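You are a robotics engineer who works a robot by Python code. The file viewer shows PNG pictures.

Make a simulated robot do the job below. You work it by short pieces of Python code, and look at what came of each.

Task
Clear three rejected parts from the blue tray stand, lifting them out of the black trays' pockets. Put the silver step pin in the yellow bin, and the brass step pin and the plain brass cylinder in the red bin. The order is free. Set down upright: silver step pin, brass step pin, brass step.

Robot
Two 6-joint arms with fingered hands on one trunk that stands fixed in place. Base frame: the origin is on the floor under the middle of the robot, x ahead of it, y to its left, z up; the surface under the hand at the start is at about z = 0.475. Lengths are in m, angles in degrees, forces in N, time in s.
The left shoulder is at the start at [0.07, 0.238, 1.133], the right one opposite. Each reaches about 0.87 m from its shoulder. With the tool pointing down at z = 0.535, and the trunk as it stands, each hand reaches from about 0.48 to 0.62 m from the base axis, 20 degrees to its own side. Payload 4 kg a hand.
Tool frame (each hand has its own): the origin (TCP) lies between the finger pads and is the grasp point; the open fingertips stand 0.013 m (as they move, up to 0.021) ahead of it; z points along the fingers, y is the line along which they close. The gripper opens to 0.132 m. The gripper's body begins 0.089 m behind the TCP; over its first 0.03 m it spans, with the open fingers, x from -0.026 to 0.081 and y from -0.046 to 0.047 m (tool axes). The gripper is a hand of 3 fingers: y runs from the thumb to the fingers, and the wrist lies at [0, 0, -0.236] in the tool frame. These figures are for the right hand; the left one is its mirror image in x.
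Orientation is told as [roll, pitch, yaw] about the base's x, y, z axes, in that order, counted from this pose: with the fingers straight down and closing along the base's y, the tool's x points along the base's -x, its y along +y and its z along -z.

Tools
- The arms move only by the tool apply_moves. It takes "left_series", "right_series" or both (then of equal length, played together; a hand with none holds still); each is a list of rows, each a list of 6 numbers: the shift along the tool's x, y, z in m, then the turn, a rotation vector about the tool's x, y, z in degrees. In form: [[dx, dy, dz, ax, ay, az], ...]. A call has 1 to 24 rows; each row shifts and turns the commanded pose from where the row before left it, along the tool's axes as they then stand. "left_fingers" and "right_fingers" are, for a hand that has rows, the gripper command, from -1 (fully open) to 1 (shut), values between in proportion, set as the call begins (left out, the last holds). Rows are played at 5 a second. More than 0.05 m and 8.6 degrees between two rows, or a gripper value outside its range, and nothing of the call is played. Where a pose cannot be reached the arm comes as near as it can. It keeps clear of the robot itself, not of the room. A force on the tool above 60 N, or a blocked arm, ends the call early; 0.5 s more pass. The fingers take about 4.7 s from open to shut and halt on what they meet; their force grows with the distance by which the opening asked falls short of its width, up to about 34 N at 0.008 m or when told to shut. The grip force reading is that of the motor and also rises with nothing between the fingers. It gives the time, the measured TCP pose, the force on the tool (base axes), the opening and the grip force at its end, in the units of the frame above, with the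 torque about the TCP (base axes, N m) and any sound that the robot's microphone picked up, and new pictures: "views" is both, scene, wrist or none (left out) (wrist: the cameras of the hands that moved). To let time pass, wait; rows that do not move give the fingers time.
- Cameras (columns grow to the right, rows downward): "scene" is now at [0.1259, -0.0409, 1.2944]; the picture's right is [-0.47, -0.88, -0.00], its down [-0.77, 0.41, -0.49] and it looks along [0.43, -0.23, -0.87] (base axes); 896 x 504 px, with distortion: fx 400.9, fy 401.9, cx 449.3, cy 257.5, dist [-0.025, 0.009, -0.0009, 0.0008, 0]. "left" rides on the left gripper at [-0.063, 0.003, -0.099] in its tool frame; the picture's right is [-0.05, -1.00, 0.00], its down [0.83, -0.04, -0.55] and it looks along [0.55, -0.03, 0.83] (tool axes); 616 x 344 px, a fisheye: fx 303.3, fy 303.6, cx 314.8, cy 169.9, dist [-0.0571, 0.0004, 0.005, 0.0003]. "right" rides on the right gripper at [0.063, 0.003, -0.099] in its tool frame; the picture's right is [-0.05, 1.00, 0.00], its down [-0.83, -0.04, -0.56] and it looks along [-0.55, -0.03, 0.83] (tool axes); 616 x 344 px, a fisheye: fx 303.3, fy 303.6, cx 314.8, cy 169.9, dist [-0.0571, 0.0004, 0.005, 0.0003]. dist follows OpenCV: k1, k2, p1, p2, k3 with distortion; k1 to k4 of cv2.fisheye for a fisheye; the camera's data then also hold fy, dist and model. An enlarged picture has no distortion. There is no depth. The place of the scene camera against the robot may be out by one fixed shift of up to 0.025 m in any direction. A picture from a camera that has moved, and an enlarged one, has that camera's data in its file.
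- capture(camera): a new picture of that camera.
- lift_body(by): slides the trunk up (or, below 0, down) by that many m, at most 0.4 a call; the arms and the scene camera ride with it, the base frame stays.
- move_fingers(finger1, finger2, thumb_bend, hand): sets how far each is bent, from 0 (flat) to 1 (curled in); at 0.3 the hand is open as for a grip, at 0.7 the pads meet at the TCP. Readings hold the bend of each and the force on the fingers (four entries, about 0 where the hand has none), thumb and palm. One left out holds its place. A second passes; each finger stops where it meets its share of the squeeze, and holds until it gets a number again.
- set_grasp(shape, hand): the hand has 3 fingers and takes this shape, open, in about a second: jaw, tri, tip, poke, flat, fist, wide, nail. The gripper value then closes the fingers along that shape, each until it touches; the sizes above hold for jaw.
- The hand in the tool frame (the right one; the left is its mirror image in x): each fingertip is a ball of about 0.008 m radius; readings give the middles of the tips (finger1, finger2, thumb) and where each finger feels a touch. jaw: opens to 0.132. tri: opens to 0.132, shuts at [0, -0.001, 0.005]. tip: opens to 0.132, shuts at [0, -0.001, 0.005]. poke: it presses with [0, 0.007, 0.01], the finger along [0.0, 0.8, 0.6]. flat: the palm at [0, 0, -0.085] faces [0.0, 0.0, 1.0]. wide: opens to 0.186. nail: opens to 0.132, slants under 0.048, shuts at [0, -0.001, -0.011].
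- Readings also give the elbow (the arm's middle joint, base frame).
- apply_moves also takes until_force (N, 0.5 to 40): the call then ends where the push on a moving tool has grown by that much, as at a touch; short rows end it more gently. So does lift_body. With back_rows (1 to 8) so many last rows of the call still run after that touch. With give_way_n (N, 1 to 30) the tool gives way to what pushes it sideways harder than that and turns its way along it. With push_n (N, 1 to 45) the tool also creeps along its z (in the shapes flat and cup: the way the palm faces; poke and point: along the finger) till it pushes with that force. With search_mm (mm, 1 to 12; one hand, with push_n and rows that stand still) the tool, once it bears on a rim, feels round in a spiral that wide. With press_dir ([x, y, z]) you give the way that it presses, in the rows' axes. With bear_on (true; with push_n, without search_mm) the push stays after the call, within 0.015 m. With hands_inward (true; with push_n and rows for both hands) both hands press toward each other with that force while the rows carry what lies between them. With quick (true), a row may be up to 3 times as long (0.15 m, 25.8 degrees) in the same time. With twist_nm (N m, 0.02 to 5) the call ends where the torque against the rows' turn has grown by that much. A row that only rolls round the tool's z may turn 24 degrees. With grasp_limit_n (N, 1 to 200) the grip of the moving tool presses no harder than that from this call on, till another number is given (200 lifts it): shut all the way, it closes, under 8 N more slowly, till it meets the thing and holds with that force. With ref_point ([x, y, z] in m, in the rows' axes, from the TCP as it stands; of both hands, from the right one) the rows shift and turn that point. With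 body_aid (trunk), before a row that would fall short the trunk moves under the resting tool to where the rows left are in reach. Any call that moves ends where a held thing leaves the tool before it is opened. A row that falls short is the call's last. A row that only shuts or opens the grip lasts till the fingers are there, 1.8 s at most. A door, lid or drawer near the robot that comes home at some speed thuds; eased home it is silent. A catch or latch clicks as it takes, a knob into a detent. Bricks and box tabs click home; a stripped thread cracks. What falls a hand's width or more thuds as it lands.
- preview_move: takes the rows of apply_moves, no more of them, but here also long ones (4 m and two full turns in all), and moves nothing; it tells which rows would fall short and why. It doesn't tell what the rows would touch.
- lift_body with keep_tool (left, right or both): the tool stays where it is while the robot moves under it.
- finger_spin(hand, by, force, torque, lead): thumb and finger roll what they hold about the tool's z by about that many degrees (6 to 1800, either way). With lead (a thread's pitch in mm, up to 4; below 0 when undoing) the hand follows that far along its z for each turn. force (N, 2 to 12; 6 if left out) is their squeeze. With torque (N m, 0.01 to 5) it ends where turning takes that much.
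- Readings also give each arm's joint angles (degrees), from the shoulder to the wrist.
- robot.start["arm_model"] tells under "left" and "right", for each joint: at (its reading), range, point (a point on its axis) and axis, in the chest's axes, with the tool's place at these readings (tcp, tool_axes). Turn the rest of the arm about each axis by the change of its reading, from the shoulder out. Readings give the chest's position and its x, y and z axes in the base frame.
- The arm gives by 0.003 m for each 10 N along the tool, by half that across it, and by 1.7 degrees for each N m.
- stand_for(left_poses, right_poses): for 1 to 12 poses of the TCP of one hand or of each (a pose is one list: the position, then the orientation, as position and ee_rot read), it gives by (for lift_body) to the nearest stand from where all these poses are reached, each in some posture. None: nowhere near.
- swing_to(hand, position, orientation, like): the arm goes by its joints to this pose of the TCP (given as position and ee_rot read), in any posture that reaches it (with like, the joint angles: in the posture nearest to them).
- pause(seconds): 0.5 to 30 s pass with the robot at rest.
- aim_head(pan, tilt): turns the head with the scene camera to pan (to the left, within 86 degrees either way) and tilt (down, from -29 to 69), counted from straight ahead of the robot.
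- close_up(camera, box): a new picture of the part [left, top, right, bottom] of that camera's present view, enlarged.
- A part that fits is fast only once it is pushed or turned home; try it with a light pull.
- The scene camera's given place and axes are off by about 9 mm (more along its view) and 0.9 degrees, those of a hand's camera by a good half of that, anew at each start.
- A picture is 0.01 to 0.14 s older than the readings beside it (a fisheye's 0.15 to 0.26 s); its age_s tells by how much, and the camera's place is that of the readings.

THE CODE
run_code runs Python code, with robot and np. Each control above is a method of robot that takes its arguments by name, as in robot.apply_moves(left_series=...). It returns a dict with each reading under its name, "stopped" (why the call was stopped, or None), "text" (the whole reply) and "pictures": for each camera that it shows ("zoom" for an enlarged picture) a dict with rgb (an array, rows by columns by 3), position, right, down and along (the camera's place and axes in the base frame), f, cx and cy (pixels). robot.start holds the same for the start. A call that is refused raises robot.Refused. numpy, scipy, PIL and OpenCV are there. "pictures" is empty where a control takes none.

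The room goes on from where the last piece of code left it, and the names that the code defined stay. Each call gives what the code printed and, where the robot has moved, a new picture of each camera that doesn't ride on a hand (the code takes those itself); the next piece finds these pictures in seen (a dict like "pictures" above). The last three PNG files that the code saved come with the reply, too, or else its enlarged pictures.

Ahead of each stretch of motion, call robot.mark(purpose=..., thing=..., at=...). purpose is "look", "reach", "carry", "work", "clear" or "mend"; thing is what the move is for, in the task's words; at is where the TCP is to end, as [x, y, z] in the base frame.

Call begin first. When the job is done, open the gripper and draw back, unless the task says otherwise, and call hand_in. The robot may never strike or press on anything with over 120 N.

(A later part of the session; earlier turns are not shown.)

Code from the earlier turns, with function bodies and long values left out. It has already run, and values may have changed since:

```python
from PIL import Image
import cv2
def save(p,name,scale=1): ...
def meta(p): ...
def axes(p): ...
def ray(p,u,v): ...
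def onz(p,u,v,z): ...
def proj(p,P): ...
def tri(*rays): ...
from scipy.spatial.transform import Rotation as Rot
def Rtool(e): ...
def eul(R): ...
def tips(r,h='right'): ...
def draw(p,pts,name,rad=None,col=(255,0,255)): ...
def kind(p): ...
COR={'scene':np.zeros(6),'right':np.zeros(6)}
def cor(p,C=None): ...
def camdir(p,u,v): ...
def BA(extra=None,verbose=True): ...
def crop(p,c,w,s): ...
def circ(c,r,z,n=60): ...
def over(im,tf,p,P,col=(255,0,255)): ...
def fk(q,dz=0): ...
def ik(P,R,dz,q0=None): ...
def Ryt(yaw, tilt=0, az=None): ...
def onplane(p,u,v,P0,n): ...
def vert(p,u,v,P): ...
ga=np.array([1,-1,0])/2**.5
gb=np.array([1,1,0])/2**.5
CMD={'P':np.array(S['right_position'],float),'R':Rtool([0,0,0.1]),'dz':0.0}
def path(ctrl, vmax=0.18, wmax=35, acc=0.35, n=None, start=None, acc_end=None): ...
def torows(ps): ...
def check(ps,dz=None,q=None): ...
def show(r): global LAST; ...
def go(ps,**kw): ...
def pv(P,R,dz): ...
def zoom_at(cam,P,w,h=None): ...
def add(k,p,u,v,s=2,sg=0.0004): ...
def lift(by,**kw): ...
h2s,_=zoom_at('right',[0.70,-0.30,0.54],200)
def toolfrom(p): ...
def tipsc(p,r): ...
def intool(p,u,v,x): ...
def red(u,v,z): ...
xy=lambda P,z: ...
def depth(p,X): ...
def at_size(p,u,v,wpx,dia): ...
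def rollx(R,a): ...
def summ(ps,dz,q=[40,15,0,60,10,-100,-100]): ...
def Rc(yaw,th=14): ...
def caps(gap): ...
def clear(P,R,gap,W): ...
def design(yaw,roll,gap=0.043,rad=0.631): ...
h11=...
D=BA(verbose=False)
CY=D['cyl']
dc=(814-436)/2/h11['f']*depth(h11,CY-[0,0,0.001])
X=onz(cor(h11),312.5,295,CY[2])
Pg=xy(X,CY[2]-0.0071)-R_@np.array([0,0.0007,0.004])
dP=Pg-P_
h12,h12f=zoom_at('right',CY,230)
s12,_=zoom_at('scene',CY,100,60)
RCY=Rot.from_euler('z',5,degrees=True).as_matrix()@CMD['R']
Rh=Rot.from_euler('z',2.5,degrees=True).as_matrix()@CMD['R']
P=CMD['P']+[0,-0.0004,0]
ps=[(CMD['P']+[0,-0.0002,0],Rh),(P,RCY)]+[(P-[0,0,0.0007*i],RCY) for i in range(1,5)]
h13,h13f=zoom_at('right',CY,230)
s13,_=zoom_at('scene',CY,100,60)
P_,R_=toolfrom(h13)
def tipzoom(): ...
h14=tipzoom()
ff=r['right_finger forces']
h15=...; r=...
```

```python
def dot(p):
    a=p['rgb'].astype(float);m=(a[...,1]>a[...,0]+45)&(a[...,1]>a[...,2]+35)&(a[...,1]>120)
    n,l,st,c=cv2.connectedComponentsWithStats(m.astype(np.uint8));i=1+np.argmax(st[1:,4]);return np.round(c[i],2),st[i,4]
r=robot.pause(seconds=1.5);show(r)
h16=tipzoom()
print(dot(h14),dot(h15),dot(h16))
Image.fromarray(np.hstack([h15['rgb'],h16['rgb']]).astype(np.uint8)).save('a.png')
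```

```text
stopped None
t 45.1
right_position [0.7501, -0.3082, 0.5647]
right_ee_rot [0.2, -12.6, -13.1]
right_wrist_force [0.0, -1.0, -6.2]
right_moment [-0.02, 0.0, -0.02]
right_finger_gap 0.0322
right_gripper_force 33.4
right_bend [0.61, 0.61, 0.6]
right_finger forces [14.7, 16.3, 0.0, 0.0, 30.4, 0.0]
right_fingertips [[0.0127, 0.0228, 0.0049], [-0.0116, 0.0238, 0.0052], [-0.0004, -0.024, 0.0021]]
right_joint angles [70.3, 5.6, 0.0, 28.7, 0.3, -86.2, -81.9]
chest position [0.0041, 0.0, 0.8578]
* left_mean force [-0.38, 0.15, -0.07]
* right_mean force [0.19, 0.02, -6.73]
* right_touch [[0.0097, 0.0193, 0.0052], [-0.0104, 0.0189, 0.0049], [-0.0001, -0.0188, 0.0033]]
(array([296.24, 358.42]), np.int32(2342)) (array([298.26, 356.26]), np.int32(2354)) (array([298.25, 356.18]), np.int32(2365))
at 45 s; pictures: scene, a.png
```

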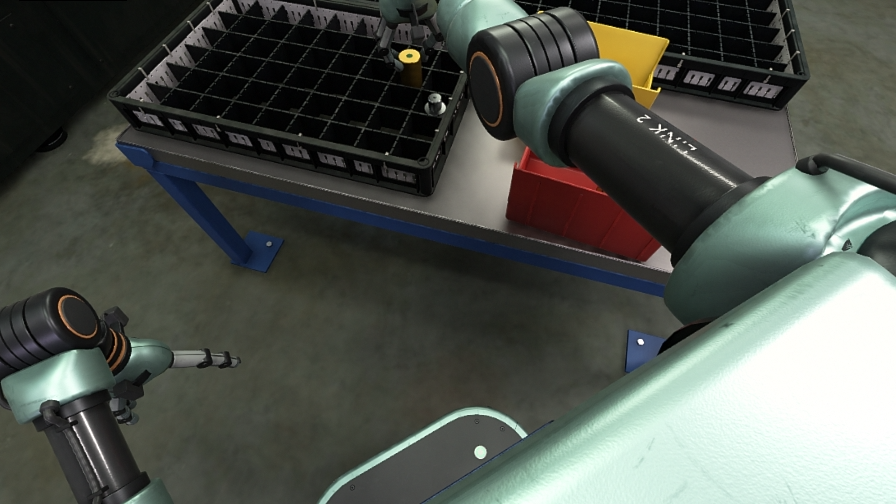

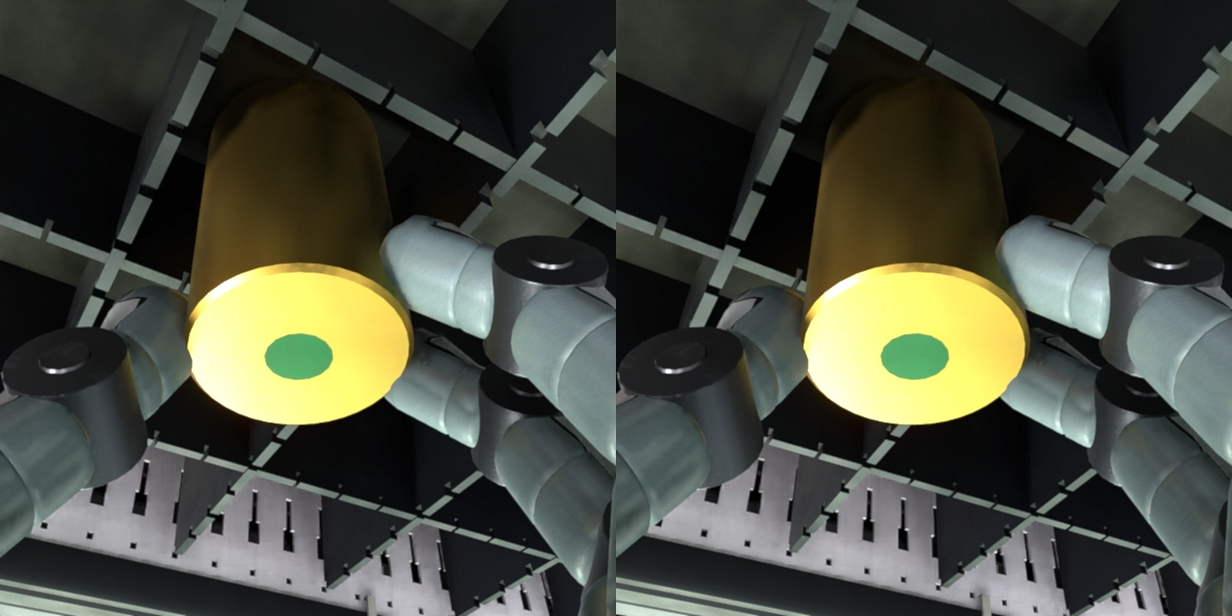

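```python
def yawed(R,a): return Rot.from_euler('z',a,degrees=True).as_matrix()@R
PC=red(0.044,0.004,0.539); RC2=yawed(RCY,-17)
st=(CMD['P']+[0,0,0.113],RCY)
ctrl=[(np.array([0.64,-0.315,0.637]),yawed(RCY,-2)),(red(0.16,0.004,0.628),yawed(RCY,-10)),(xy(PC,0.622),RC2),(xy(PC,0.585),RC2)]
ps=path(ctrl,vmax=0.1,acc=0.12,n=24,start=st)
check(ps,dz=-0.162)
r=lift(0.113)
h17=tipzoom();print(dot(h17))
t=robot.preview_move(right_series=torows(ps))['text'];print(t)
```

```text
[ 0.7467 -0.3078  0.678 ] [ -0.  -12.9 -13.3] [ 69.   6.  30.   0. -87. -82.] 0.0
[ 0.7395 -0.3083  0.6753] [  0.  -12.9 -13.4] [ 66.   6.  36.   0. -89. -82.] 0.0
[ 0.728  -0.3091  0.6711] [  0.  -12.9 -13.6] [ 61.   6.  44.   1. -93. -81.] 0.0
[ 0.7121 -0.3104  0.6654] [  0.  -12.9 -14. ] [ 57.   7.  52.   2. -96. -81.] 0.0
[ 0.6936 -0.3119  0.6592] [ -0.  -12.9 -14.4] [ 52.   7.  60.   2. -99. -80.] 0.0
[ 0.675  -0.3135  0.6534] [ -0.  -12.9 -14.9] [  47.    8.   67.    3. -102.  -79.] 0.0
[ 0.6563 -0.3154  0.6481] [ -0.  -12.9 -15.5] [  43.    8.   73.    4. -104.  -78.] 0.0
[ 0.6375 -0.3174  0.6433] [  0.  -12.9 -16.1] [  40.    9.   79.    5. -106.  -77.] 0.0
[ 0.6186 -0.3196  0.6391] [  0.  -12.9 -16.9] [  36.   10.   84.    6. -108.  -76.] 0.0
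[ 0.5995 -0.3221  0.6357] [  0.  -12.9 -17.7] [  33.   11.   89.    7. -110.  -74.] 0.0
[ 0.5803 -0.3249  0.6333] [  0.  -12.9 -18.7] [  29.   13.   94.    9. -111.  -72.] 0.0
[ 0.5611 -0.3282  0.6319] [  0.  -12.9 -19.8] [  26.   14.   99.   10. -113.  -70.] 0.0
[ 0.5421 -0.3325  0.6306] [ -0.  -12.9 -20.9] [  23.   16.  103.   12. -114.  -68.] 0.0
[ 0.5234 -0.3382  0.6294] [  0.  -12.9 -22. ] [  20.   19.  107.   15. -115.  -65.] 0.0
[ 0.5053 -0.3453  0.6282] [  0.  -12.9 -23.2] [  17.   22.  111.   18. -115.  -61.] 0.0
[ 0.4878 -0.3539  0.6271] [  0.  -12.9 -24.4] [  14.   26.  114.   23. -114.  -57.] 0.0
[ 0.4712 -0.3641  0.626 ] [ -0.  -12.9 -25.6] [  10.   31.  117.   27. -113.  -53.] 0.0
[ 0.4557 -0.3759  0.6249] [  0.  -12.9 -26.8] [   7.   37.  119.   33. -110.  -48.] 0.0
[ 0.4408 -0.3884  0.6225] [  0.  -12.9 -27.9] [   3.   43.  121.   39. -106.  -43.] 0.0
[ 0.4267 -0.4001  0.6162] [  0.  -12.9 -29.1] [  -2.   51.  122.   43. -100.  -38.] 0.0
[ 0.417  -0.4082  0.6057] [ -0.  -12.9 -29.8] [ -6.  55. 122.  46. -95. -35.] 0.0
[ 0.4131 -0.4115  0.595 ] [  0.  -12.9 -30.1] [ -8.  56. 122.  45. -92. -35.] 0.0
[ 0.4122 -0.4122  0.5878] [ -0.  -12.9 -30.2] [ -9.  55. 121.  44. -92. -35.] 0.0
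[ 0.4122 -0.4123  0.585 ] [  0.  -13.  -30.2] [ -9.  54. 121.  44. -92. -36.] 0.0
stopped None
t 47.0
right_position [0.7501, -0.3092, 0.6767]
right_ee_rot [0.2, -12.6, -13.2]
right_wrist_force [-0.9, -1.6, -7.2]
right_moment [-0.04, 0.01, -0.03]
right_finger_gap 0.0322
right_gripper_force 34.0
right_bend [0.61, 0.61, 0.6]
right_finger forces [14.8, 16.3, 0.0, 0.0, 30.5, 0.1]
right_fingertips [[0.0127, 0.0228, 0.0049], [-0.0116, 0.0238, 0.0052], [-0.0004, -0.024, 0.0021]]
right_joint angles [70.2, 5.7, 0.0, 28.8, 0.4, -86.2, -82.0]
chest position [0.0047, -0.0015, 0.9706]
* right_touch [[0.0098, 0.0191, 0.0048], [-0.0091, 0.0195, 0.0052], [0.0, -0.0186, 0.0032]]
cmd [ 0.7497 -0.3076  0.6792] [-0.417, 0.523]
(array([298.26, 356.11]), np.int32(2398))
every row is in reach
right fingertips at the last pose, as now bent (base frame): [[0.414, -0.389, 0.576], [0.434, -0.401, 0.582], [0.4, -0.435, 0.581]]
at 47 s; pictures: scene, 140_zoom.png
```

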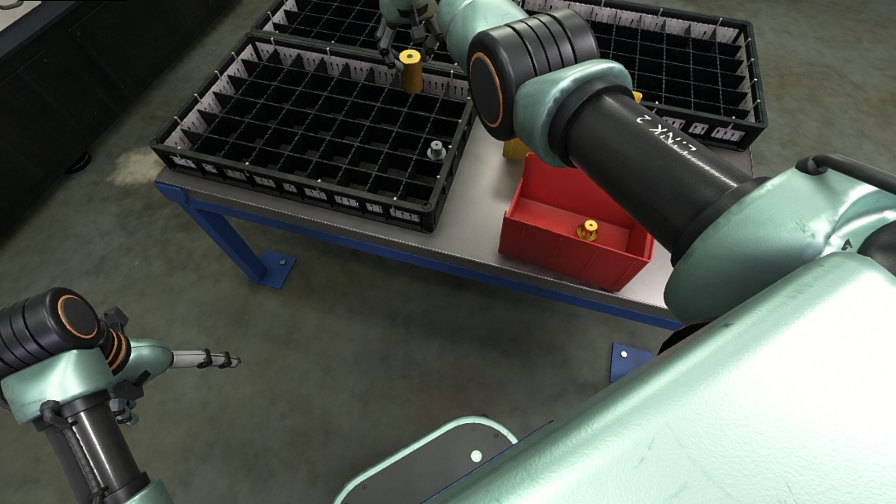

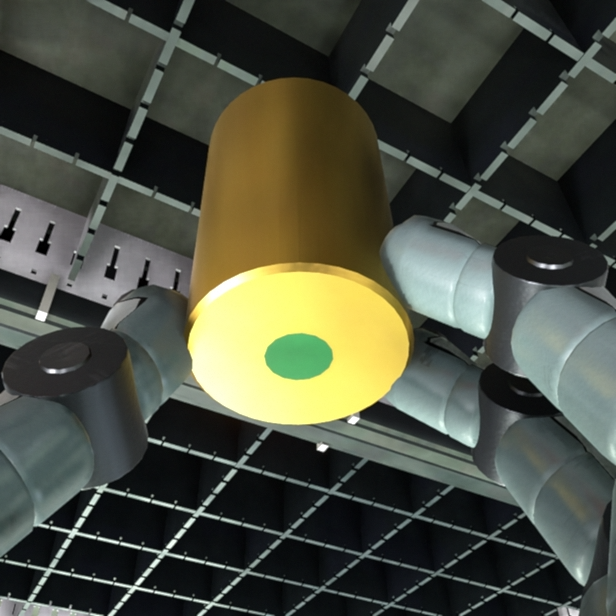

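```python
def pitched(R,a): return R@Rot.from_rotvec([0,np.radians(-a),0]).as_matrix()
ctrl=[(np.array([0.64,-0.32,0.636]),pitched(yawed(RCY,-2),0.7)),(red(0.16,0.012,0.62),pitched(yawed(RCY,-8),3)),(xy(PC,0.618),RC2),(xy(PC,0.578),RC2)]
ps=path(ctrl,vmax=0.1,acc=0.12,n=24)
check(ps)
t=robot.preview_move(right_series=torows(ps))['text'];print(t)
if t.startswith('every'):
    r=go(ps)
    h18=tipzoom();print(dot(h18))
    q=robot.capture(camera='right')['pictures']['right'];save(q,'a.png',2)
```

```text
[ 0.7467 -0.3079  0.678 ] [ -0.  -13.  -13.3] [ 69.   6.  30.   0. -87. -82.] 0.0
[ 0.7396 -0.3088  0.6752] [ -0.  -13.  -13.4] [ 66.   6.  37.   1. -89. -82.] 0.0
[ 0.7281 -0.3101  0.6709] [ -0.  -13.1 -13.6] [ 61.   6.  44.   1. -93. -81.] 0.0
[ 0.7124 -0.312   0.6651] [ -0.  -13.2 -13.9] [ 56.   7.  53.   2. -96. -81.] 0.0
[ 0.6942 -0.3142  0.6586] [ -0.  -13.4 -14.3] [ 51.   7.  61.   3. -99. -80.] 0.0
[ 0.6758 -0.3165  0.6525] [ -0.  -13.5 -14.8] [  47.    8.   68.    3. -101.  -79.] 0.0
[ 0.6573 -0.319   0.6467] [ -0.  -13.7 -15.3] [  43.    9.   74.    4. -104.  -79.] 0.0
[ 0.6387 -0.3216  0.6414] [ -0.  -13.9 -15.8] [  39.   10.   80.    5. -105.  -78.] 0.0
[ 0.62   -0.3243  0.6366] [ -0.  -14.1 -16.4] [  35.   11.   85.    6. -107.  -76.] 0.0
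[ 0.6012 -0.3273  0.6325] [ -0.  -14.4 -17. ] [  32.   12.   90.    8. -108.  -75.] 0.0
[ 0.5822 -0.3304  0.6292] [ -0.  -14.6 -17.8] [  28.   14.   95.    9. -109.  -73.] 0.0
[ 0.5632 -0.334   0.6268] [ -0.  -15.  -18.7] [  25.   15.  100.   11. -110.  -71.] 0.0
[ 0.5443 -0.3385  0.6248] [ -0.  -15.2 -19.6] [  21.   17.  104.   13. -111.  -68.] 0.0
[ 0.5257 -0.3442  0.623 ] [ -0.  -15.3 -20.7] [  18.   20.  108.   16. -111.  -66.] 0.0
[ 0.5076 -0.3511  0.6215] [  0.  -15.3 -21.8] [  15.   23.  111.   19. -111.  -62.] 0.0
[ 0.4899 -0.3594  0.6203] [  0.  -15.1 -23.1] [  12.   27.  114.   23. -110.  -58.] 0.0
[ 0.473  -0.369   0.6194] [  0.1 -14.8 -24.5] [   8.   32.  117.   27. -109.  -54.] 0.0
[ 0.4568 -0.3799  0.6189] [  0.1 -14.4 -25.9] [   5.   38.  119.   33. -107.  -48.] 0.0
[ 0.4411 -0.3913  0.6168] [  0.1 -13.9 -27.4] [   1.   44.  121.   38. -103.  -43.] 0.0
[ 0.4264 -0.402   0.6102] [  0.  -13.4 -28.8] [ -3.  51. 122.  43. -98. -38.] 0.0
[ 0.4167 -0.409   0.5991] [  0.  -13.1 -29.8] [ -7.  54. 122.  45. -94. -36.] 0.0
[ 0.413  -0.4116  0.5881] [  0.  -13.  -30.1] [ -9.  54. 121.  44. -92. -36.] 0.0
[ 0.4122 -0.4122  0.5808] [  0.  -13.  -30.2] [ -9.  53. 121.  43. -92. -36.] 0.0
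[ 0.4122 -0.4123  0.578 ] [  0.  -13.  -30.2] [ -9.  53. 120.  42. -92. -37.] 0.0
every row is in reach
right fingertips at the last pose, as now bent (base frame): [[0.414, -0.389, 0.569], [0.435, -0.401, 0.575], [0.4, -0.435, 0.574]]
stopped None
t 52.1
right_position [0.413, -0.4136, 0.5773]
right_ee_rot [0.5, -13.0, -29.9]
right_wrist_force [0.8, -0.3, -6.4]
right_moment [0.0, 0.0, -0.02]
right_finger_gap 0.0326
right_gripper_force 33.6
right_bend [0.61, 0.61, 0.6]
right_finger forces [15.0, 16.5, 0.1, 0.1, 30.7, 0.0]
right_fingertips [[0.0127, 0.0228, 0.0049], [-0.0116, 0.0238, 0.0052], [-0.0004, -0.024, 0.0021]]
right_joint angles [-10.0, 54.2, 0.0, 120.6, 43.4, -90.2, -36.3]
chest position [0.0024, -0.0016, 0.9711]
* right_touch [[0.0104, 0.0188, 0.0048], [-0.0102, 0.0192, 0.0053], [-0.0003, -0.0186, 0.0028]]
* right joints allow a turn about the tool's z of [210.0, -130.0]
cmd [ 0.4122 -0.4123  0.578 ] [  0.  -13.  -30.2]
(array([298.01, 356.34]), np.int32(2425))
at 52 s; pictures: scene, a.png
```

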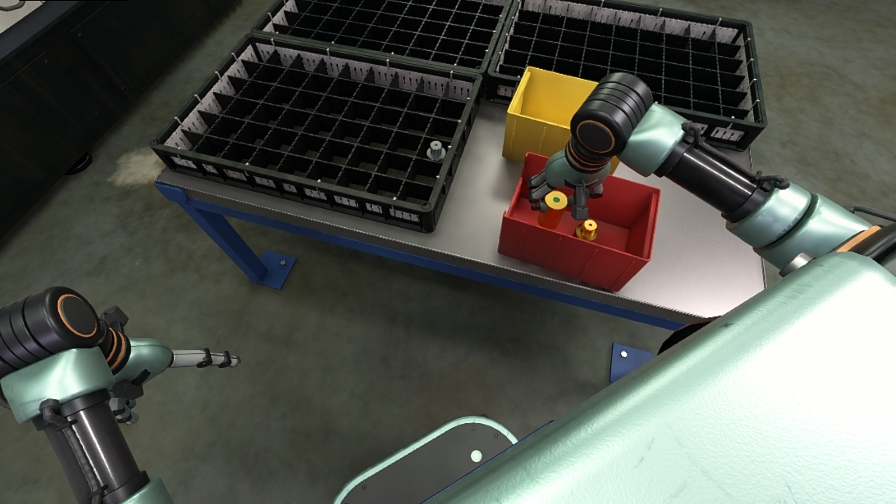

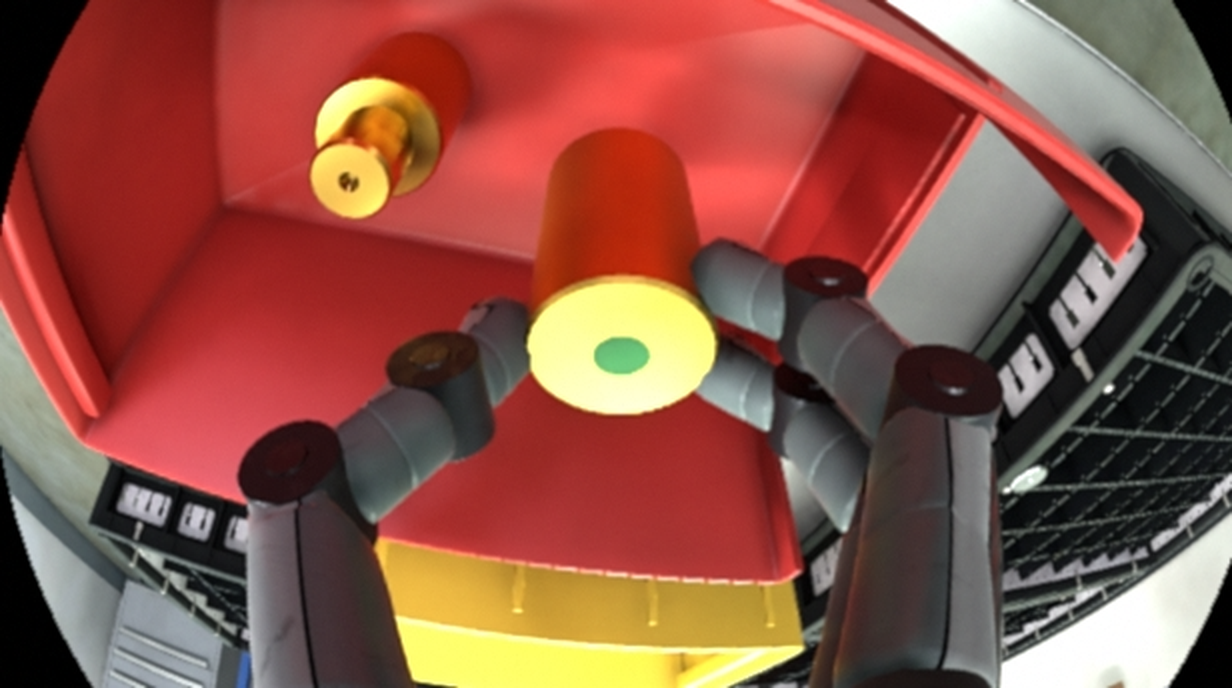

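```python
P=CMD['P'].copy()
zs=list(0.578-np.cumsum([0.003]+[0.005]*5+[0.003]+[0.002]*8))
r=go([(xy(P,z),RC2) for z in zs],until_force=5)
h19=tipzoom();print(dot(h19))
z=r['right_position'][2]
if r['stopped'] and 0.535<z<0.543 and np.linalg.norm(r['right_moment'])<0.2:
    CMD['P']=xy(P,z)
    robot.mark(purpose='clear',thing='plain brass cylinder',at=[float(P[0]),float(P[1]),0.58])
    print();r=go([(CMD['P'],CMD['R'])],right_fingers=1-0.05/0.066)
    if r['right_finger_gap']>0.046:
        print();r=go(path([(xy(P,0.58),RC2)],vmax=0.1,acc=0.3))
    q=robot.capture(camera='right')['pictures']['right'];save(q,'a.png',1.5)
```

```text
stopped stopped in row 12 (right hand): the force on the tool changed by as much as was asked; the commanded pose now lies on the row's line, as far along as the tool got
t 55.1
right_position [0.4125, -0.4155, 0.5415]
right_ee_rot [0.6, -13.0, -29.9]
right_wrist_force [-0.3, -0.5, -3.9]
right_moment [0.07, 0.0, 0.01]
right_finger_gap 0.0326
right_gripper_force 33.6
right_bend [0.61, 0.61, 0.6]
right_finger forces [15.8, 16.3, 0.0, 0.0, 31.6, 0.0]
right_fingertips [[0.0127, 0.0228, 0.0049], [-0.0116, 0.0238, 0.0052], [-0.0004, -0.024, 0.0021]]
right_joint angles [-10.8, 47.5, 0.0, 116.6, 37.3, -88.5, -41.2]
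chest position [0.0022, -0.0013, 0.9711]
* right_touch [[0.01, 0.018, 0.0054], [-0.0097, 0.0191, 0.0046], [0.0, -0.019, 0.0031]]
* right joints allow a turn about the tool's z of [210.0, -130.0]
* stopped in row 12 (right hand) the force on the tool changed by as much as was asked; the commanded pose now lies on the row's line, as far along as the tool got
cmd [ 0.4125 -0.4155  0.5415] [  0.  -13.  -30.2]
(array([297.69, 357.37]), np.int32(2327))

stopped None
t 56.2
right_position [0.4122, -0.4155, 0.5413]
right_ee_rot [0.5, -13.1, -29.9]
right_wrist_force [0.2, 0.0, -0.1]
right_moment [0.01, 0.02, -0.01]
right_finger_gap 0.0496
right_gripper_force 0.0
right_bend [0.55, 0.55, 0.55]
right_finger forces [0.1, 0.0, 0.0, 0.0, 0.1, 0.0]
right_fingertips [[0.0123, 0.0335, 0.0055], [-0.0116, 0.0332, 0.006], [0.0003, -0.0335, 0.0039]]
right_joint angles [-10.9, 47.4, 0.0, 116.6, 37.1, -88.4, -41.3]
chest position [0.0024, -0.0004, 0.9709]
* left_mean force [-0.08, 0.26, -0.21]
* right_mean force [-0.18, 0.04, -1.04]
* right joints allow a turn about the tool's z of [210.0, -130.0]
cmd [ 0.4122 -0.4123  0.5415] [  0.  -13.  -30.2]

stopped None
t 58.1
right_position [0.4122, -0.4148, 0.5783]
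right_ee_rot [0.5, -13.1, -29.9]
right_wrist_force [-0.3, 0.1, -0.1]
right_moment [0.0, 0.03, -0.03]
right_finger_gap 0.0496
right_gripper_force 0.0
right_bend [0.55, 0.55, 0.55]
right_finger forces [0.0, 0.0, 0.0, 0.0, 0.0, 0.0]
right_fingertips [[0.0123, 0.0335, 0.0055], [-0.0122, 0.033, 0.0049], [0.0003, -0.0335, 0.0039]]
right_joint angles [-9.6, 54.3, 0.0, 120.5, 43.6, -90.5, -36.4]
chest position [0.0025, -0.0004, 0.9709]
* right joints allow a turn about the tool's z of [200.0, -130.0]
cmd [ 0.4122 -0.4123  0.58  ] [  0.  -13.  -30.2]
at 58 s; pictures: scene, a.png
```

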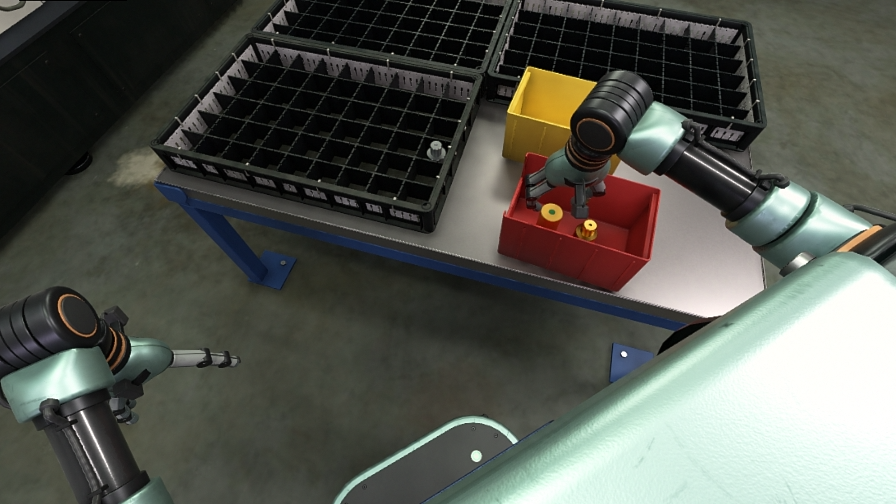

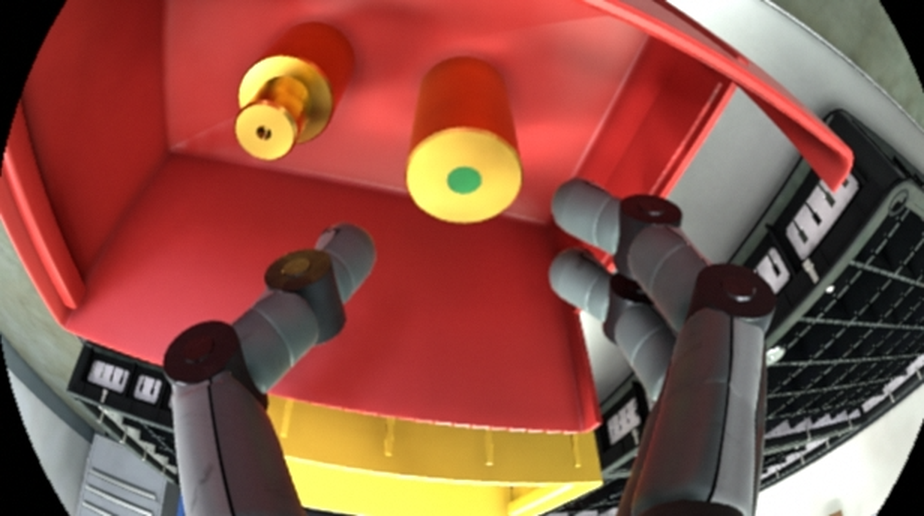

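```python
CMD['P']=np.array([0.4122,-0.4145,0.5788]);CMD['R']=Rtool([0.5,-13.1,-29.9])
SV=D['silver'];zg=D['gridA'][2]
eA=onz(cor(h2s),335/2,320/2,zg);eB=onz(cor(h2s),606/2,0/2,zg)
r1=onz(cor(h2s),443/2,0,0.5505);r2=onz(cor(h2s),20/2,760/2,0.5505)
print('rim dist',(SV-r1)@gb,(SV-r2)@gb,'wall ends',(SV-eA)@gb,(SV-eB)@gb,'walls',(D['gridA']-SV)@ga,(eA-SV)@ga,(D['gridB']-SV)@ga,(eB-SV)@ga,'top',SV[2]-zg)
cl_=[onz(cor(h2s),u/2,v/2,0.552) for u,v in [(315,150),(302,174)]];print('clip',[((c-SV)@gb,(c-SV)@ga) for c in cl_])
W2=[]
for a,b in [(eA,D['gridA']),(eB,D['gridB']),(D['gridA'],D['gridB'])]:
    d=(b-a)/np.linalg.norm(b-a);n=np.array([-d[1],d[0],0])
    for s in np.arange(0,0.09,0.001):
        for o in (-0.0013,0,0.0013):
            for zz in (0,-0.001,-0.002,-0.003,-0.005): W2.append(xy(a+d*s+n*o,zg+zz))
W2=np.array(W2)
d=(r2-r1)/np.linalg.norm(r2-r1)
RIM=np.array([xy(r1+d*s-gb*o,z) for s in np.arange(-0.05,0.12,0.001) for o,z in [(0,.551),(0,.545),(0,.54),(0,.535),(.004,.551),(.008,.551),(.012,.551)]]+[xy(c,z) for c in cl_ for z in (.552,.548,.544,.54,.536)])
def handpts(gap):
    c=caps(gap);pts=[]
    for a,b in c[:2]: pts+=[a+[x,y,z] for x in(-.005,0,.005) for y,z in[(0.0002,.0103),(.002,.0085),(.005,.006)]]
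    pts+=[c[2][0]+[x,y,z] for x in(-.005,0,.005) for y,z in[(-.0028,.0098),(-.0036,.0075),(-.005,.005)]]
    k=[b+[x,.009*np.cos(t),.009*np.sin(t)] for a,b in c for x in(-.0105,.0105) for t in np.arange(0,6.28,.4)]
    return np.array(pts),np.array(k)
from scipy.spatial import cKDTree
TW,TR=cKDTree(W2),cKDTree(RIM)
TCS=np.array([[0.012,0.0145,0.005],[-0.012,0.0145,0.005],[0,-0.016,0.0029]])
for gap in (0.025,0.028):
  for yaw in (20,25,30,35,40,45):
    R=rollx(Ryt(yaw),-4);P=xy(SV,SV[2])-R@np.array([0,0.0012,0.004]);nl,kn=handpts(gap)
    while clear(P,R,gap,W2).min()>0.0003 and TW.query(P+nl@R.T)[0].min()>0.0009: P=P-[0,0,0.0001]
    print(gap,yaw,P,np.round(1000*(SV[2]-(P+TCS@R.T)[:,2]),1),np.round(clear(P,R,gap,W2)*1000,1),'nail',np.round(TW.query(P+nl@R.T)[0].reshape(3,-1).min(1)*1000,1),'rim',np.round(clear(P,R,gap,RIM)*1000,1),round(TR.query(P+kn@R.T)[0].min()*1000,1))
```

```text
rim dist 0.02394032021395317 0.027694488260906786 wall ends 0.025425330165601584 0.017080560550897583 walls 0.029826575936320095 0.029513400028392076 -0.030382781848822635 -0.03031252676742587 top 0.01262656647155247
clip [(np.float64(-0.02736815075206589), np.float64(-0.0068116796737383795)), (np.float64(-0.02746862571979295), np.float64(-0.0033478715818514144))]
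0.025 20 [ 0.6601 -0.3123  0.5405] [6.8 6.8 6.8] [1.  8.4 1.1] nail [0.9 8.4 1.6] rim [13.5 35.5  4.3] 1.4
0.025 25 [ 0.6603 -0.3123  0.5406] [6.7 6.7 6.7] [1.3 8.3 0.5] nail [0.9 8.2 1.1] rim [11.6 34.3  6.9] 2.5
0.025 30 [ 0.6604 -0.3122  0.5416] [5.7 5.7 5.7] [2.4 7.4 0.7] nail [1.9 7.2 0.8] rim [ 9.7 32.9  9.6] 5.4
0.025 35 [ 0.6605 -0.3121  0.5416] [5.7 5.7 5.7] [2.8 6.2 0.4] nail [2.5 6.2 0.9] rim [ 7.8 31.5 12.3] 7.5
0.025 40 [ 0.6606 -0.3121  0.5417] [5.6 5.6 5.6] [3.5 5.2 0.3] nail [3.4 5.4 0.9] rim [ 6.  29.9 14.9] 5.2
0.025 45 [ 0.6607 -0.312   0.5418] [5.5 5.5 5.5] [4.3 4.3 0.3] nail [4.7 4.7 1.3] rim [ 4.  28.  17.4] 3.5
0.028 20 [ 0.6601 -0.3123  0.5429] [4.4 4.4 4.4] [2.1 9.  1.5] nail [0.9 8.4 1.6] rim [14.  36.   4.3] 0.8
0.028 25 [ 0.6603 -0.3123  0.5419] [5.4 5.4 5.4] [1.4 7.7 0.2] nail [1.3 7.1 0.9] rim [12.  34.7  6.7] 2.0
0.028 30 [ 0.6604 -0.3122  0.544 ] [3.3 3.3 3.3] [3.5 7.6 1.5] nail [2.5 7.  0.9] rim [ 9.9 33.2  9.6] 5.6
0.028 35 [ 0.6605 -0.3121  0.544 ] [3.3 3.3 3.3] [3.8 6.5 1.3] nail [3.4 6.2 0.9] rim [ 7.9 31.7 12.3] 8.7
0.028 40 [ 0.6606 -0.3121  0.544 ] [3.3 3.3 3.3] [4.2 5.6 1.2] nail [4.5 5.5 0.9] rim [ 6.  30.  14.9] 6.9
0.028 45 [ 0.6607 -0.312   0.543 ] [4.3 4.3 4.3] [4.1 4.1 0.3] nail [4.3 4.3 1.2] rim [ 4.  28.  17.4] 4.6
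at 58 s; pictures: none, as the robot has not moved
```

```python
for gap,yc in ((0.021,0.0008),(0.0225,0.0005),(0.0225,0.0)):
  for yaw in (25,30,35):
    R=rollx(Ryt(yaw),-4);P=xy(SV,SV[2])-R@np.array([0,yc,0.004]);nl,kn=handpts(gap)
    while clear(P,R,gap,W2).min()>0.0003 and TW.query(P+nl@R.T)[0].min()>0.0009: P=P-[0,0,0.0001]
    print(gap,yaw,P,np.round(1000*(SV[2]-(P+TCS@R.T)[:,2]),1),np.round(clear(P,R,gap,W2)*1000,1),'nail',np.round(TW.query(P+nl@R.T)[0].reshape(3,-1).min(1)*1000,1),'rim',np.round(clear(P,R,gap,RIM)*1000,1),round(TR.query(P+kn@R.T)[0].min()*1000,1))
RS=rollx(Ryt(30),-4)
GS=xy(SV,SV[2]-0.0085)-RS@np.array([0,0.0005,0.004])
ctrl=[(red(0.085,0.005,0.618),Ryt(-18,13,-20)),(np.array([0.55,-0.34,0.615]),Ryt(8,13,-12)),(xy(GS,0.607),RS),(xy(GS,0.56),RS)]
ps=path(ctrl,vmax=0.15,acc=0.3,acc_end=0.12)
print(len(ps));check(ps)
t=robot.preview_move(right_series=torows(ps+[(GS,RS)]))['text'];print(t)
if t.startswith('every'):
    robot.mark(purpose='reach',thing='silver step pin',at=[float(a) for a in GS])
    r=go(ps,right_fingers=1-0.026/0.066);R20=r
    h20=tipzoom();save(h20,'a.png',2)
    P_,R_=toolfrom(h20);print(P_,eul(R_),GS)
    for k in ['silver','gridA','gridB','clip1']: print(k,proj(cor(h20),D[k])*2+.5)
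```

```text
0.021 25 [ 0.6601 -0.3119  0.5363] [10.9 10.9 11. ] [0.3 7.7 0.6] nail [1.6 9.7 3.2] rim [11.1 33.8  6.8] 2.3
0.021 30 [ 0.6602 -0.3119  0.5367] [10.5 10.5 10.6] [0.9 6.5 0.3] nail [2.3 8.5 3.1] rim [ 9.3 32.6  9.5] 5.4
0.021 35 [ 0.6603 -0.3118  0.5375] [9.7 9.7 9.8] [1.9 5.6 0.3] nail [3.3 7.5 3. ] rim [ 7.5 31.2 12.2] 6.2
0.0225 25 [ 0.66   -0.3116  0.5406] [6.7 6.7 6.8] [1.6 8.7 2.1] nail [0.9 8.7 2.8] rim [11.4 34.1  7.4] 2.8
0.0225 30 [ 0.66   -0.3116  0.5377] [9.6 9.6 9.7] [0.5 6.1 0.3] nail [1.3 7.5 2.6] rim [ 9.5 32.8  9.5] 5.3
0.0225 35 [ 0.6601 -0.3116  0.5384] [8.9 8.9 9. ] [1.4 5.1 0.3] nail [2.3 6.5 2.5] rim [ 7.6 31.4 12.3] 6.5
0.0225 25 [ 0.6598 -0.3112  0.5407] [6.6 6.6 6.6] [1.3 8.3 2.6] nail [0.9 8.3 3.3] rim [11.6 34.3  7.6] 3.1
0.0225 30 [ 0.6598 -0.3112  0.5404] [6.9 6.9 6.9] [1.5 6.8 2. ] nail [0.9 7.  3.1] rim [ 9.6 32.9 10. ] 5.6
0.0225 35 [ 0.6598 -0.3112  0.5374] [9.9 9.9 9.9] [0.5 4.3 0.3] nail [1.9 6.  3.1] rim [ 7.7 31.4 12.3] 6.3
15
[ 0.416  -0.4113  0.5832] [  0.4 -13.1 -28.5] [ -9.  54. 120.  44. -91. -38.] 0.0
[ 0.4272 -0.4026  0.5939] [  0.  -13.1 -24.6] [ -5.  50. 120.  42. -96. -44.] 0.0
[ 0.4474 -0.3891  0.6069] [ -0.7 -13.1 -18.2] [   2.   43.  118.   38. -102.  -54.] 0.0
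[ 0.4717 -0.3755  0.6147] [ -1.6 -13.  -11.3] [   8.   35.  115.   32. -107.  -65.] 0.0
[ 0.4978 -0.3631  0.6165] [ -2.6 -12.8  -4.5] [  13.   28.  111.   26. -110.  -77.] 0.0
[ 0.5246 -0.3519  0.6156] [ -3.3 -12.1   1.9] [  19.   23.  105.   21. -110.  -87.] 0.0
[ 0.5518 -0.3419  0.6143] [ -3.2 -10.6   8.1] [  24.   19.   98.   18. -110.  -96.] 0.0
[ 0.5794 -0.3329  0.6127] [-2.4 -8.3 13.9] [  30.   15.   88.   15. -110. -104.] 0.0
[ 0.607  -0.3253  0.6108] [-0.6 -5.4 19.4] [  38.   13.   76.   13. -109. -112.] 0.0
[ 0.6307 -0.3192  0.6057] [ 1.3 -2.9 24.1] [  45.   11.   63.   11. -107. -118.] 0.0
[ 0.6477 -0.3148  0.5949] [ 2.9 -1.2 27.5] [  51.   10.   50.    9. -102. -123.] 0.0
[ 0.6564 -0.3125  0.5814] [ 3.7 -0.3 29.3] [  55.    9.   41.    8.  -98. -126.] 0.0
[ 0.6593 -0.3118  0.5701] [ 3.9 -0.1 29.9] [  57.    9.   35.    8.  -94. -127.] 0.0
[ 0.66   -0.3116  0.5628] [ 4. -0. 30.] [  58.    9.   32.    8.  -93. -127.] 0.0
[ 0.66   -0.3116  0.56  ] [ 4.  0. 30.] [  58.    9.   31.    8.  -92. -127.] 0.0
every row is in reach
right fingertips at the last pose, as now bent (base frame): [[0.633, -0.29, 0.535], [0.654, -0.278, 0.535], [0.677, -0.342, 0.532]]
stopped None
t 61.3
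right_position [0.6607, -0.3118, 0.5592]
right_ee_rot [4.4, 0.1, 29.6]
right_wrist_force [-0.1, -0.1, 0.2]
right_moment [0.03, 0.0, 0.03]
right_finger_gap 0.0267
right_gripper_force 0.0
right_bend [0.62, 0.62, 0.62]
right_finger forces [0.0, 0.0, 0.0, 0.0, 0.1, 0.0]
right_fingertips [[0.0118, 0.0208, 0.0054], [-0.0115, 0.0209, 0.005], [0.0005, -0.0223, 0.0045]]
right_joint angles [58.0, 8.5, 0.0, 31.4, 7.8, -92.3, -126.8]
chest position [0.0031, 0.0001, 0.9701]
* right joints allow a turn about the tool's z of [300.0, -40.0]
cmd [ 0.66   -0.3116  0.56  ] [ 4.  0. 30.]
[ 0.6598 -0.312   0.5597] [ 4.3288  0.2761 29.686 ] [ 0.66   -0.3116  0.5388]
silver [[587.9992 586.3585]]
gridA [[442.9744 852.1534]]
gridB [[923.4587 700.8328]]
clip1 [[540.2737 319.4647]]
at 61 s; pictures: scene, a.png
```

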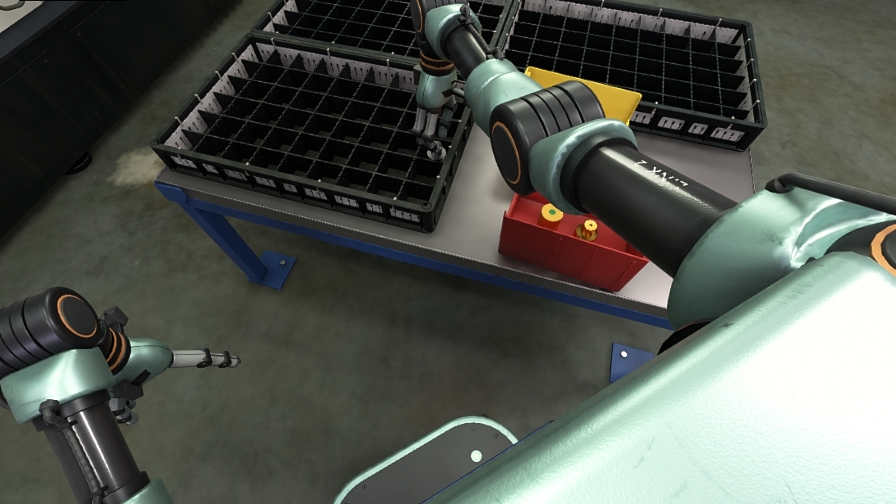

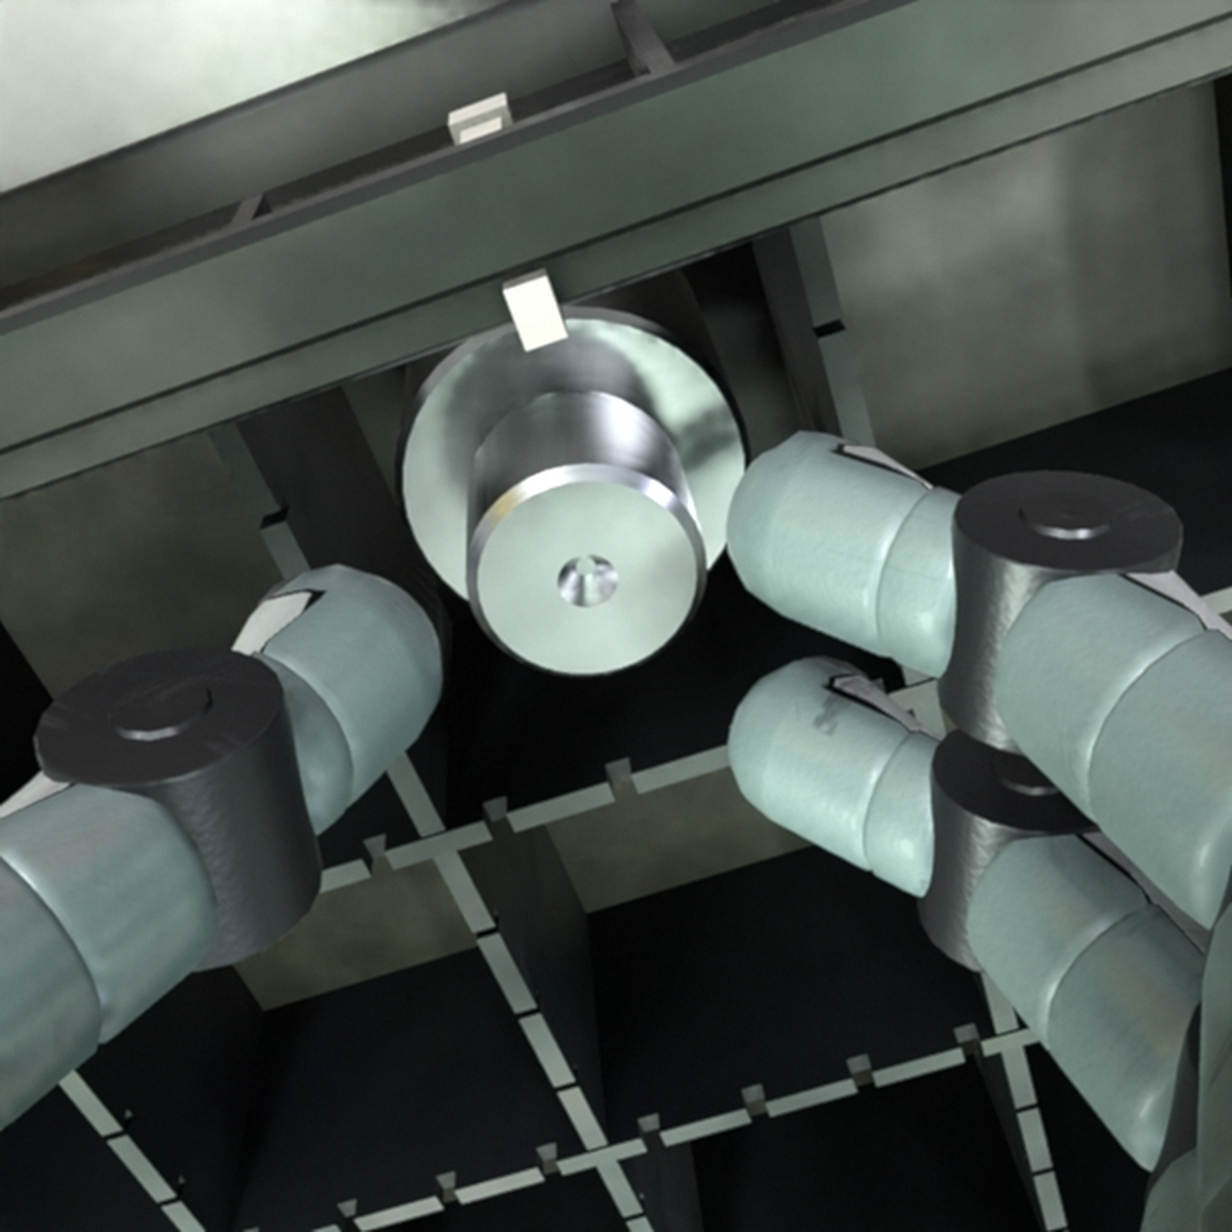

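```python
X=onz(cor(h20),293.25,289.75,SV[2])
Pg=xy(X,SV[2]-0.0095)-R_@np.array([-0.0005,0.0008,0.004]);dP=Pg-P_;print(X,Pg,dP)
P=CMD['P']+dP
r=go(path([(P+[0,0,0.016],RS),(P+[0,0,0.0085],RS)],vmax=0.022,acc=0.1),until_force=2.5)
if not r['stopped']:
    print();r=go([(P+[0,0,h],RS) for h in (0.008,0.0065,0.005,0.0035,0.002,0.001,0)],right_fingers=1-0.021/0.066,until_force=3)
h21=tipzoom();save(h21,'a.png',2)
P_,R_=toolfrom(h21);print(P_,eul(R_),proj(cor(h21),SV)*2+.5,'depths',SV[2]-tipsc(h21,r)[:,2])
```

```text
[ 0.659  -0.3113  0.5433] [ 0.6592 -0.3125  0.5377] [-0.0007 -0.0005 -0.0219]
stopped None
t 63.6
right_position [0.6583, -0.3125, 0.5457]
right_ee_rot [4.3, 0.0, 29.6]
right_wrist_force [0.8, -0.4, -0.8]
right_moment [-0.02, -0.03, 0.02]
right_finger_gap 0.0267
right_gripper_force 0.0
right_bend [0.62, 0.62, 0.62]
right_finger forces [0.0, 0.1, 0.1, 0.0, 0.0, 0.1]
right_fingertips [[0.0118, 0.0208, 0.0054], [-0.0115, 0.0209, 0.005], [0.0005, -0.0223, 0.0045]]
right_joint angles [58.4, 8.5, 0.0, 28.2, 7.7, -89.5, -127.2]
chest position [0.0031, 0.0001, 0.9701]
* right joints allow a turn about the tool's z of [300.0, -40.0]
cmd [ 0.6593 -0.3121  0.5466] [ 4.  0. 30.]

stopped None
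t 65.6
right_position [0.6607, -0.3129, 0.5377]
right_ee_rot [4.4, 0.0, 29.6]
right_wrist_force [0.2, 0.4, -0.4]
right_moment [0.04, 0.0, 0.05]
right_finger_gap 0.0212
right_gripper_force 0.7
right_bend [0.64, 0.64, 0.64]
right_finger forces [0.0, 0.7, 0.1, 0.0, 0.6, 0.0]
right_fingertips [[0.0123, 0.017, 0.0048], [-0.0116, 0.018, 0.0049], [-0.0001, -0.0173, 0.0033]]
right_joint angles [60.3, 8.4, 0.0, 23.1, 7.5, -86.3, -127.6]
chest position [0.0031, 0.0002, 0.9701]
* right_touch [None, [-0.0081, 0.0121, 0.0057], [-0.0009, -0.0101, 0.004]]
* right joints allow a turn about the tool's z of [300.0, -40.0]
cmd [ 0.6593 -0.3121  0.5381] [ 4.  0. 30.]
[ 0.6599 -0.3132  0.5374] [ 4.2172  0.2189 29.6955] [[617.7305 717.1401]] depths [0.0094 0.0095 0.0105]
at 66 s; pictures: scene, a.png
```

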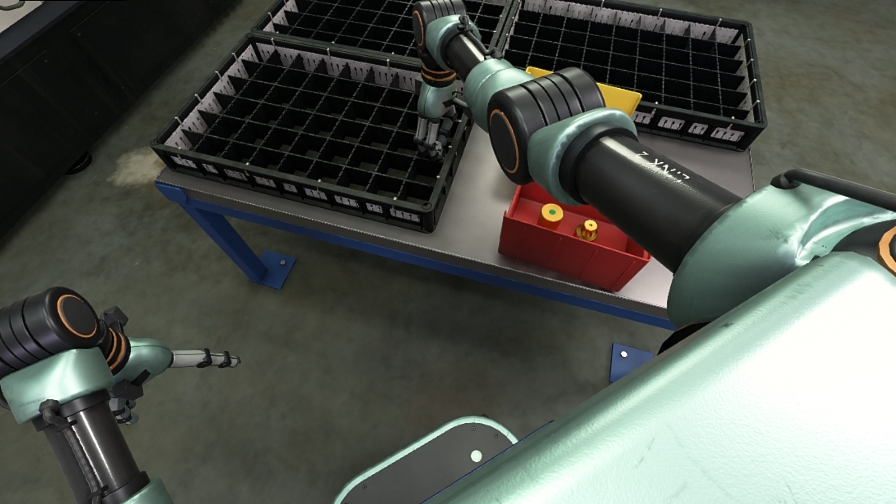

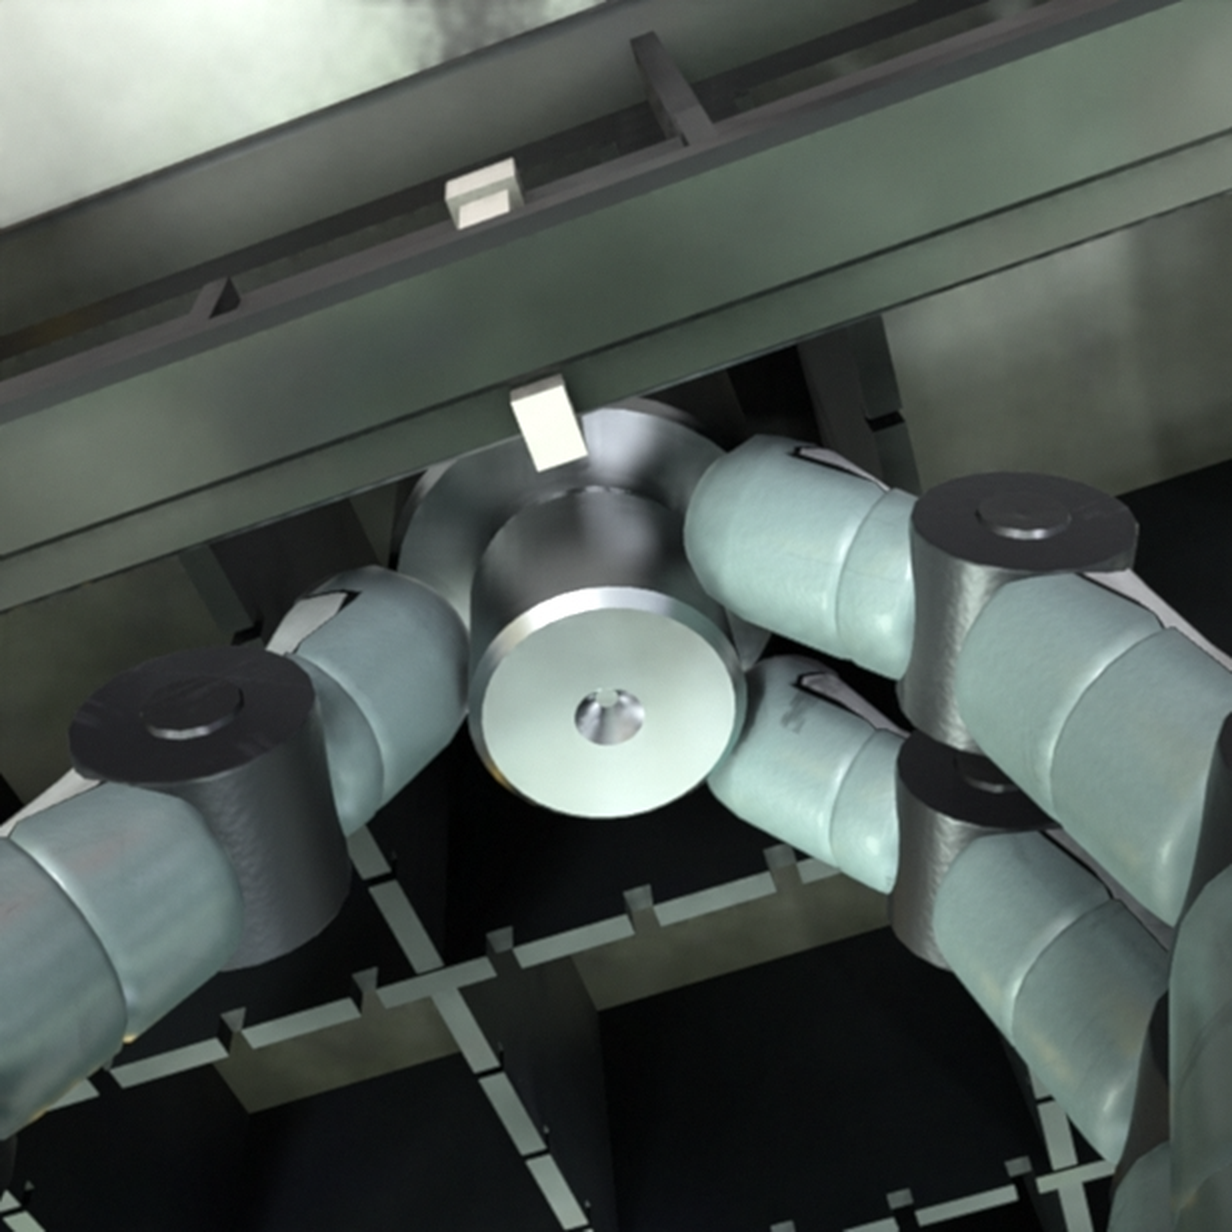

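```python
P=CMD['P']-RS[:,0]*0.0004
r=go([(P,RS)]*4,right_fingers=1-0.009/0.066)
h22=tipzoom()
ff=r['right_finger forces']
if min(ff[0],ff[1])>8 and ff[4]>18:
    robot.mark(purpose='carry',thing='silver step pin',at=[0.568,-0.574,0.537])
    print();r=go(path([(P+[0,0,0.035],RS)],vmax=0.05,acc=0.08))
    h23=tipzoom()
    Image.fromarray(np.hstack([h22['rgb'],h23['rgb']]).astype(np.uint8)).save('a.png')
else: save(h22,'a.png',2)
```

```text
stopped None
t 66.8
right_position [0.6607, -0.3131, 0.5373]
right_ee_rot [4.2, 0.2, 29.5]
right_wrist_force [1.0, -1.5, 0.5]
right_moment [0.01, 0.0, 0.01]
right_finger_gap 0.0182
right_gripper_force 23.5
right_bend [0.67, 0.65, 0.65]
right_finger forces [9.2, 10.5, 0.0, 0.0, 20.6, 0.0]
right_fingertips [[0.0119, 0.0137, 0.0041], [-0.012, 0.017, 0.0047], [0.0002, -0.0152, 0.0038]]
right_joint angles [60.3, 8.3, 0.0, 23.1, 7.4, -86.2, -127.5]
chest position [0.0031, -0.0, 0.9701]
* left_mean force [-0.21, -0.45, -0.13]
* right_mean force [-0.21, -1.06, 0.23]
* right_touch [[0.0088, 0.0106, 0.0036], [-0.0088, 0.0127, 0.0038], [-0.0012, -0.0094, 0.0032]]
* right joints allow a turn about the tool's z of [300.0, -40.0]
cmd [ 0.6597 -0.3119  0.5381] [ 4.  0. 30.]

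stopped None
t 68.7
right_position [0.6596, -0.3132, 0.5715]
right_ee_rot [4.3, 0.1, 29.6]
right_wrist_force [0.6, 0.4, -4.4]
right_moment [-0.01, 0.0, -0.01]
right_finger_gap 0.017
right_gripper_force 33.8
right_bend [0.67, 0.65, 0.65]
right_finger forces [14.0, 16.0, 0.0, 0.1, 28.1, 0.0]
right_fingertips [[0.0119, 0.0137, 0.0041], [-0.012, 0.017, 0.0047], [0.0002, -0.0152, 0.0038]]
right_joint angles [57.4, 8.7, 0.0, 35.1, 8.0, -95.3, -126.5]
chest position [0.0027, -0.0008, 0.9704]
* right_touch [[0.0074, 0.0103, 0.0038], [-0.0089, 0.0122, 0.004], [-0.001, -0.0086, 0.0035]]
* right joints allow a turn about the tool's z of [290.0, -40.0]
cmd [ 0.6597 -0.3119  0.5731] [ 4.  0. 30.]
at 69 s; pictures: scene, a.png
```

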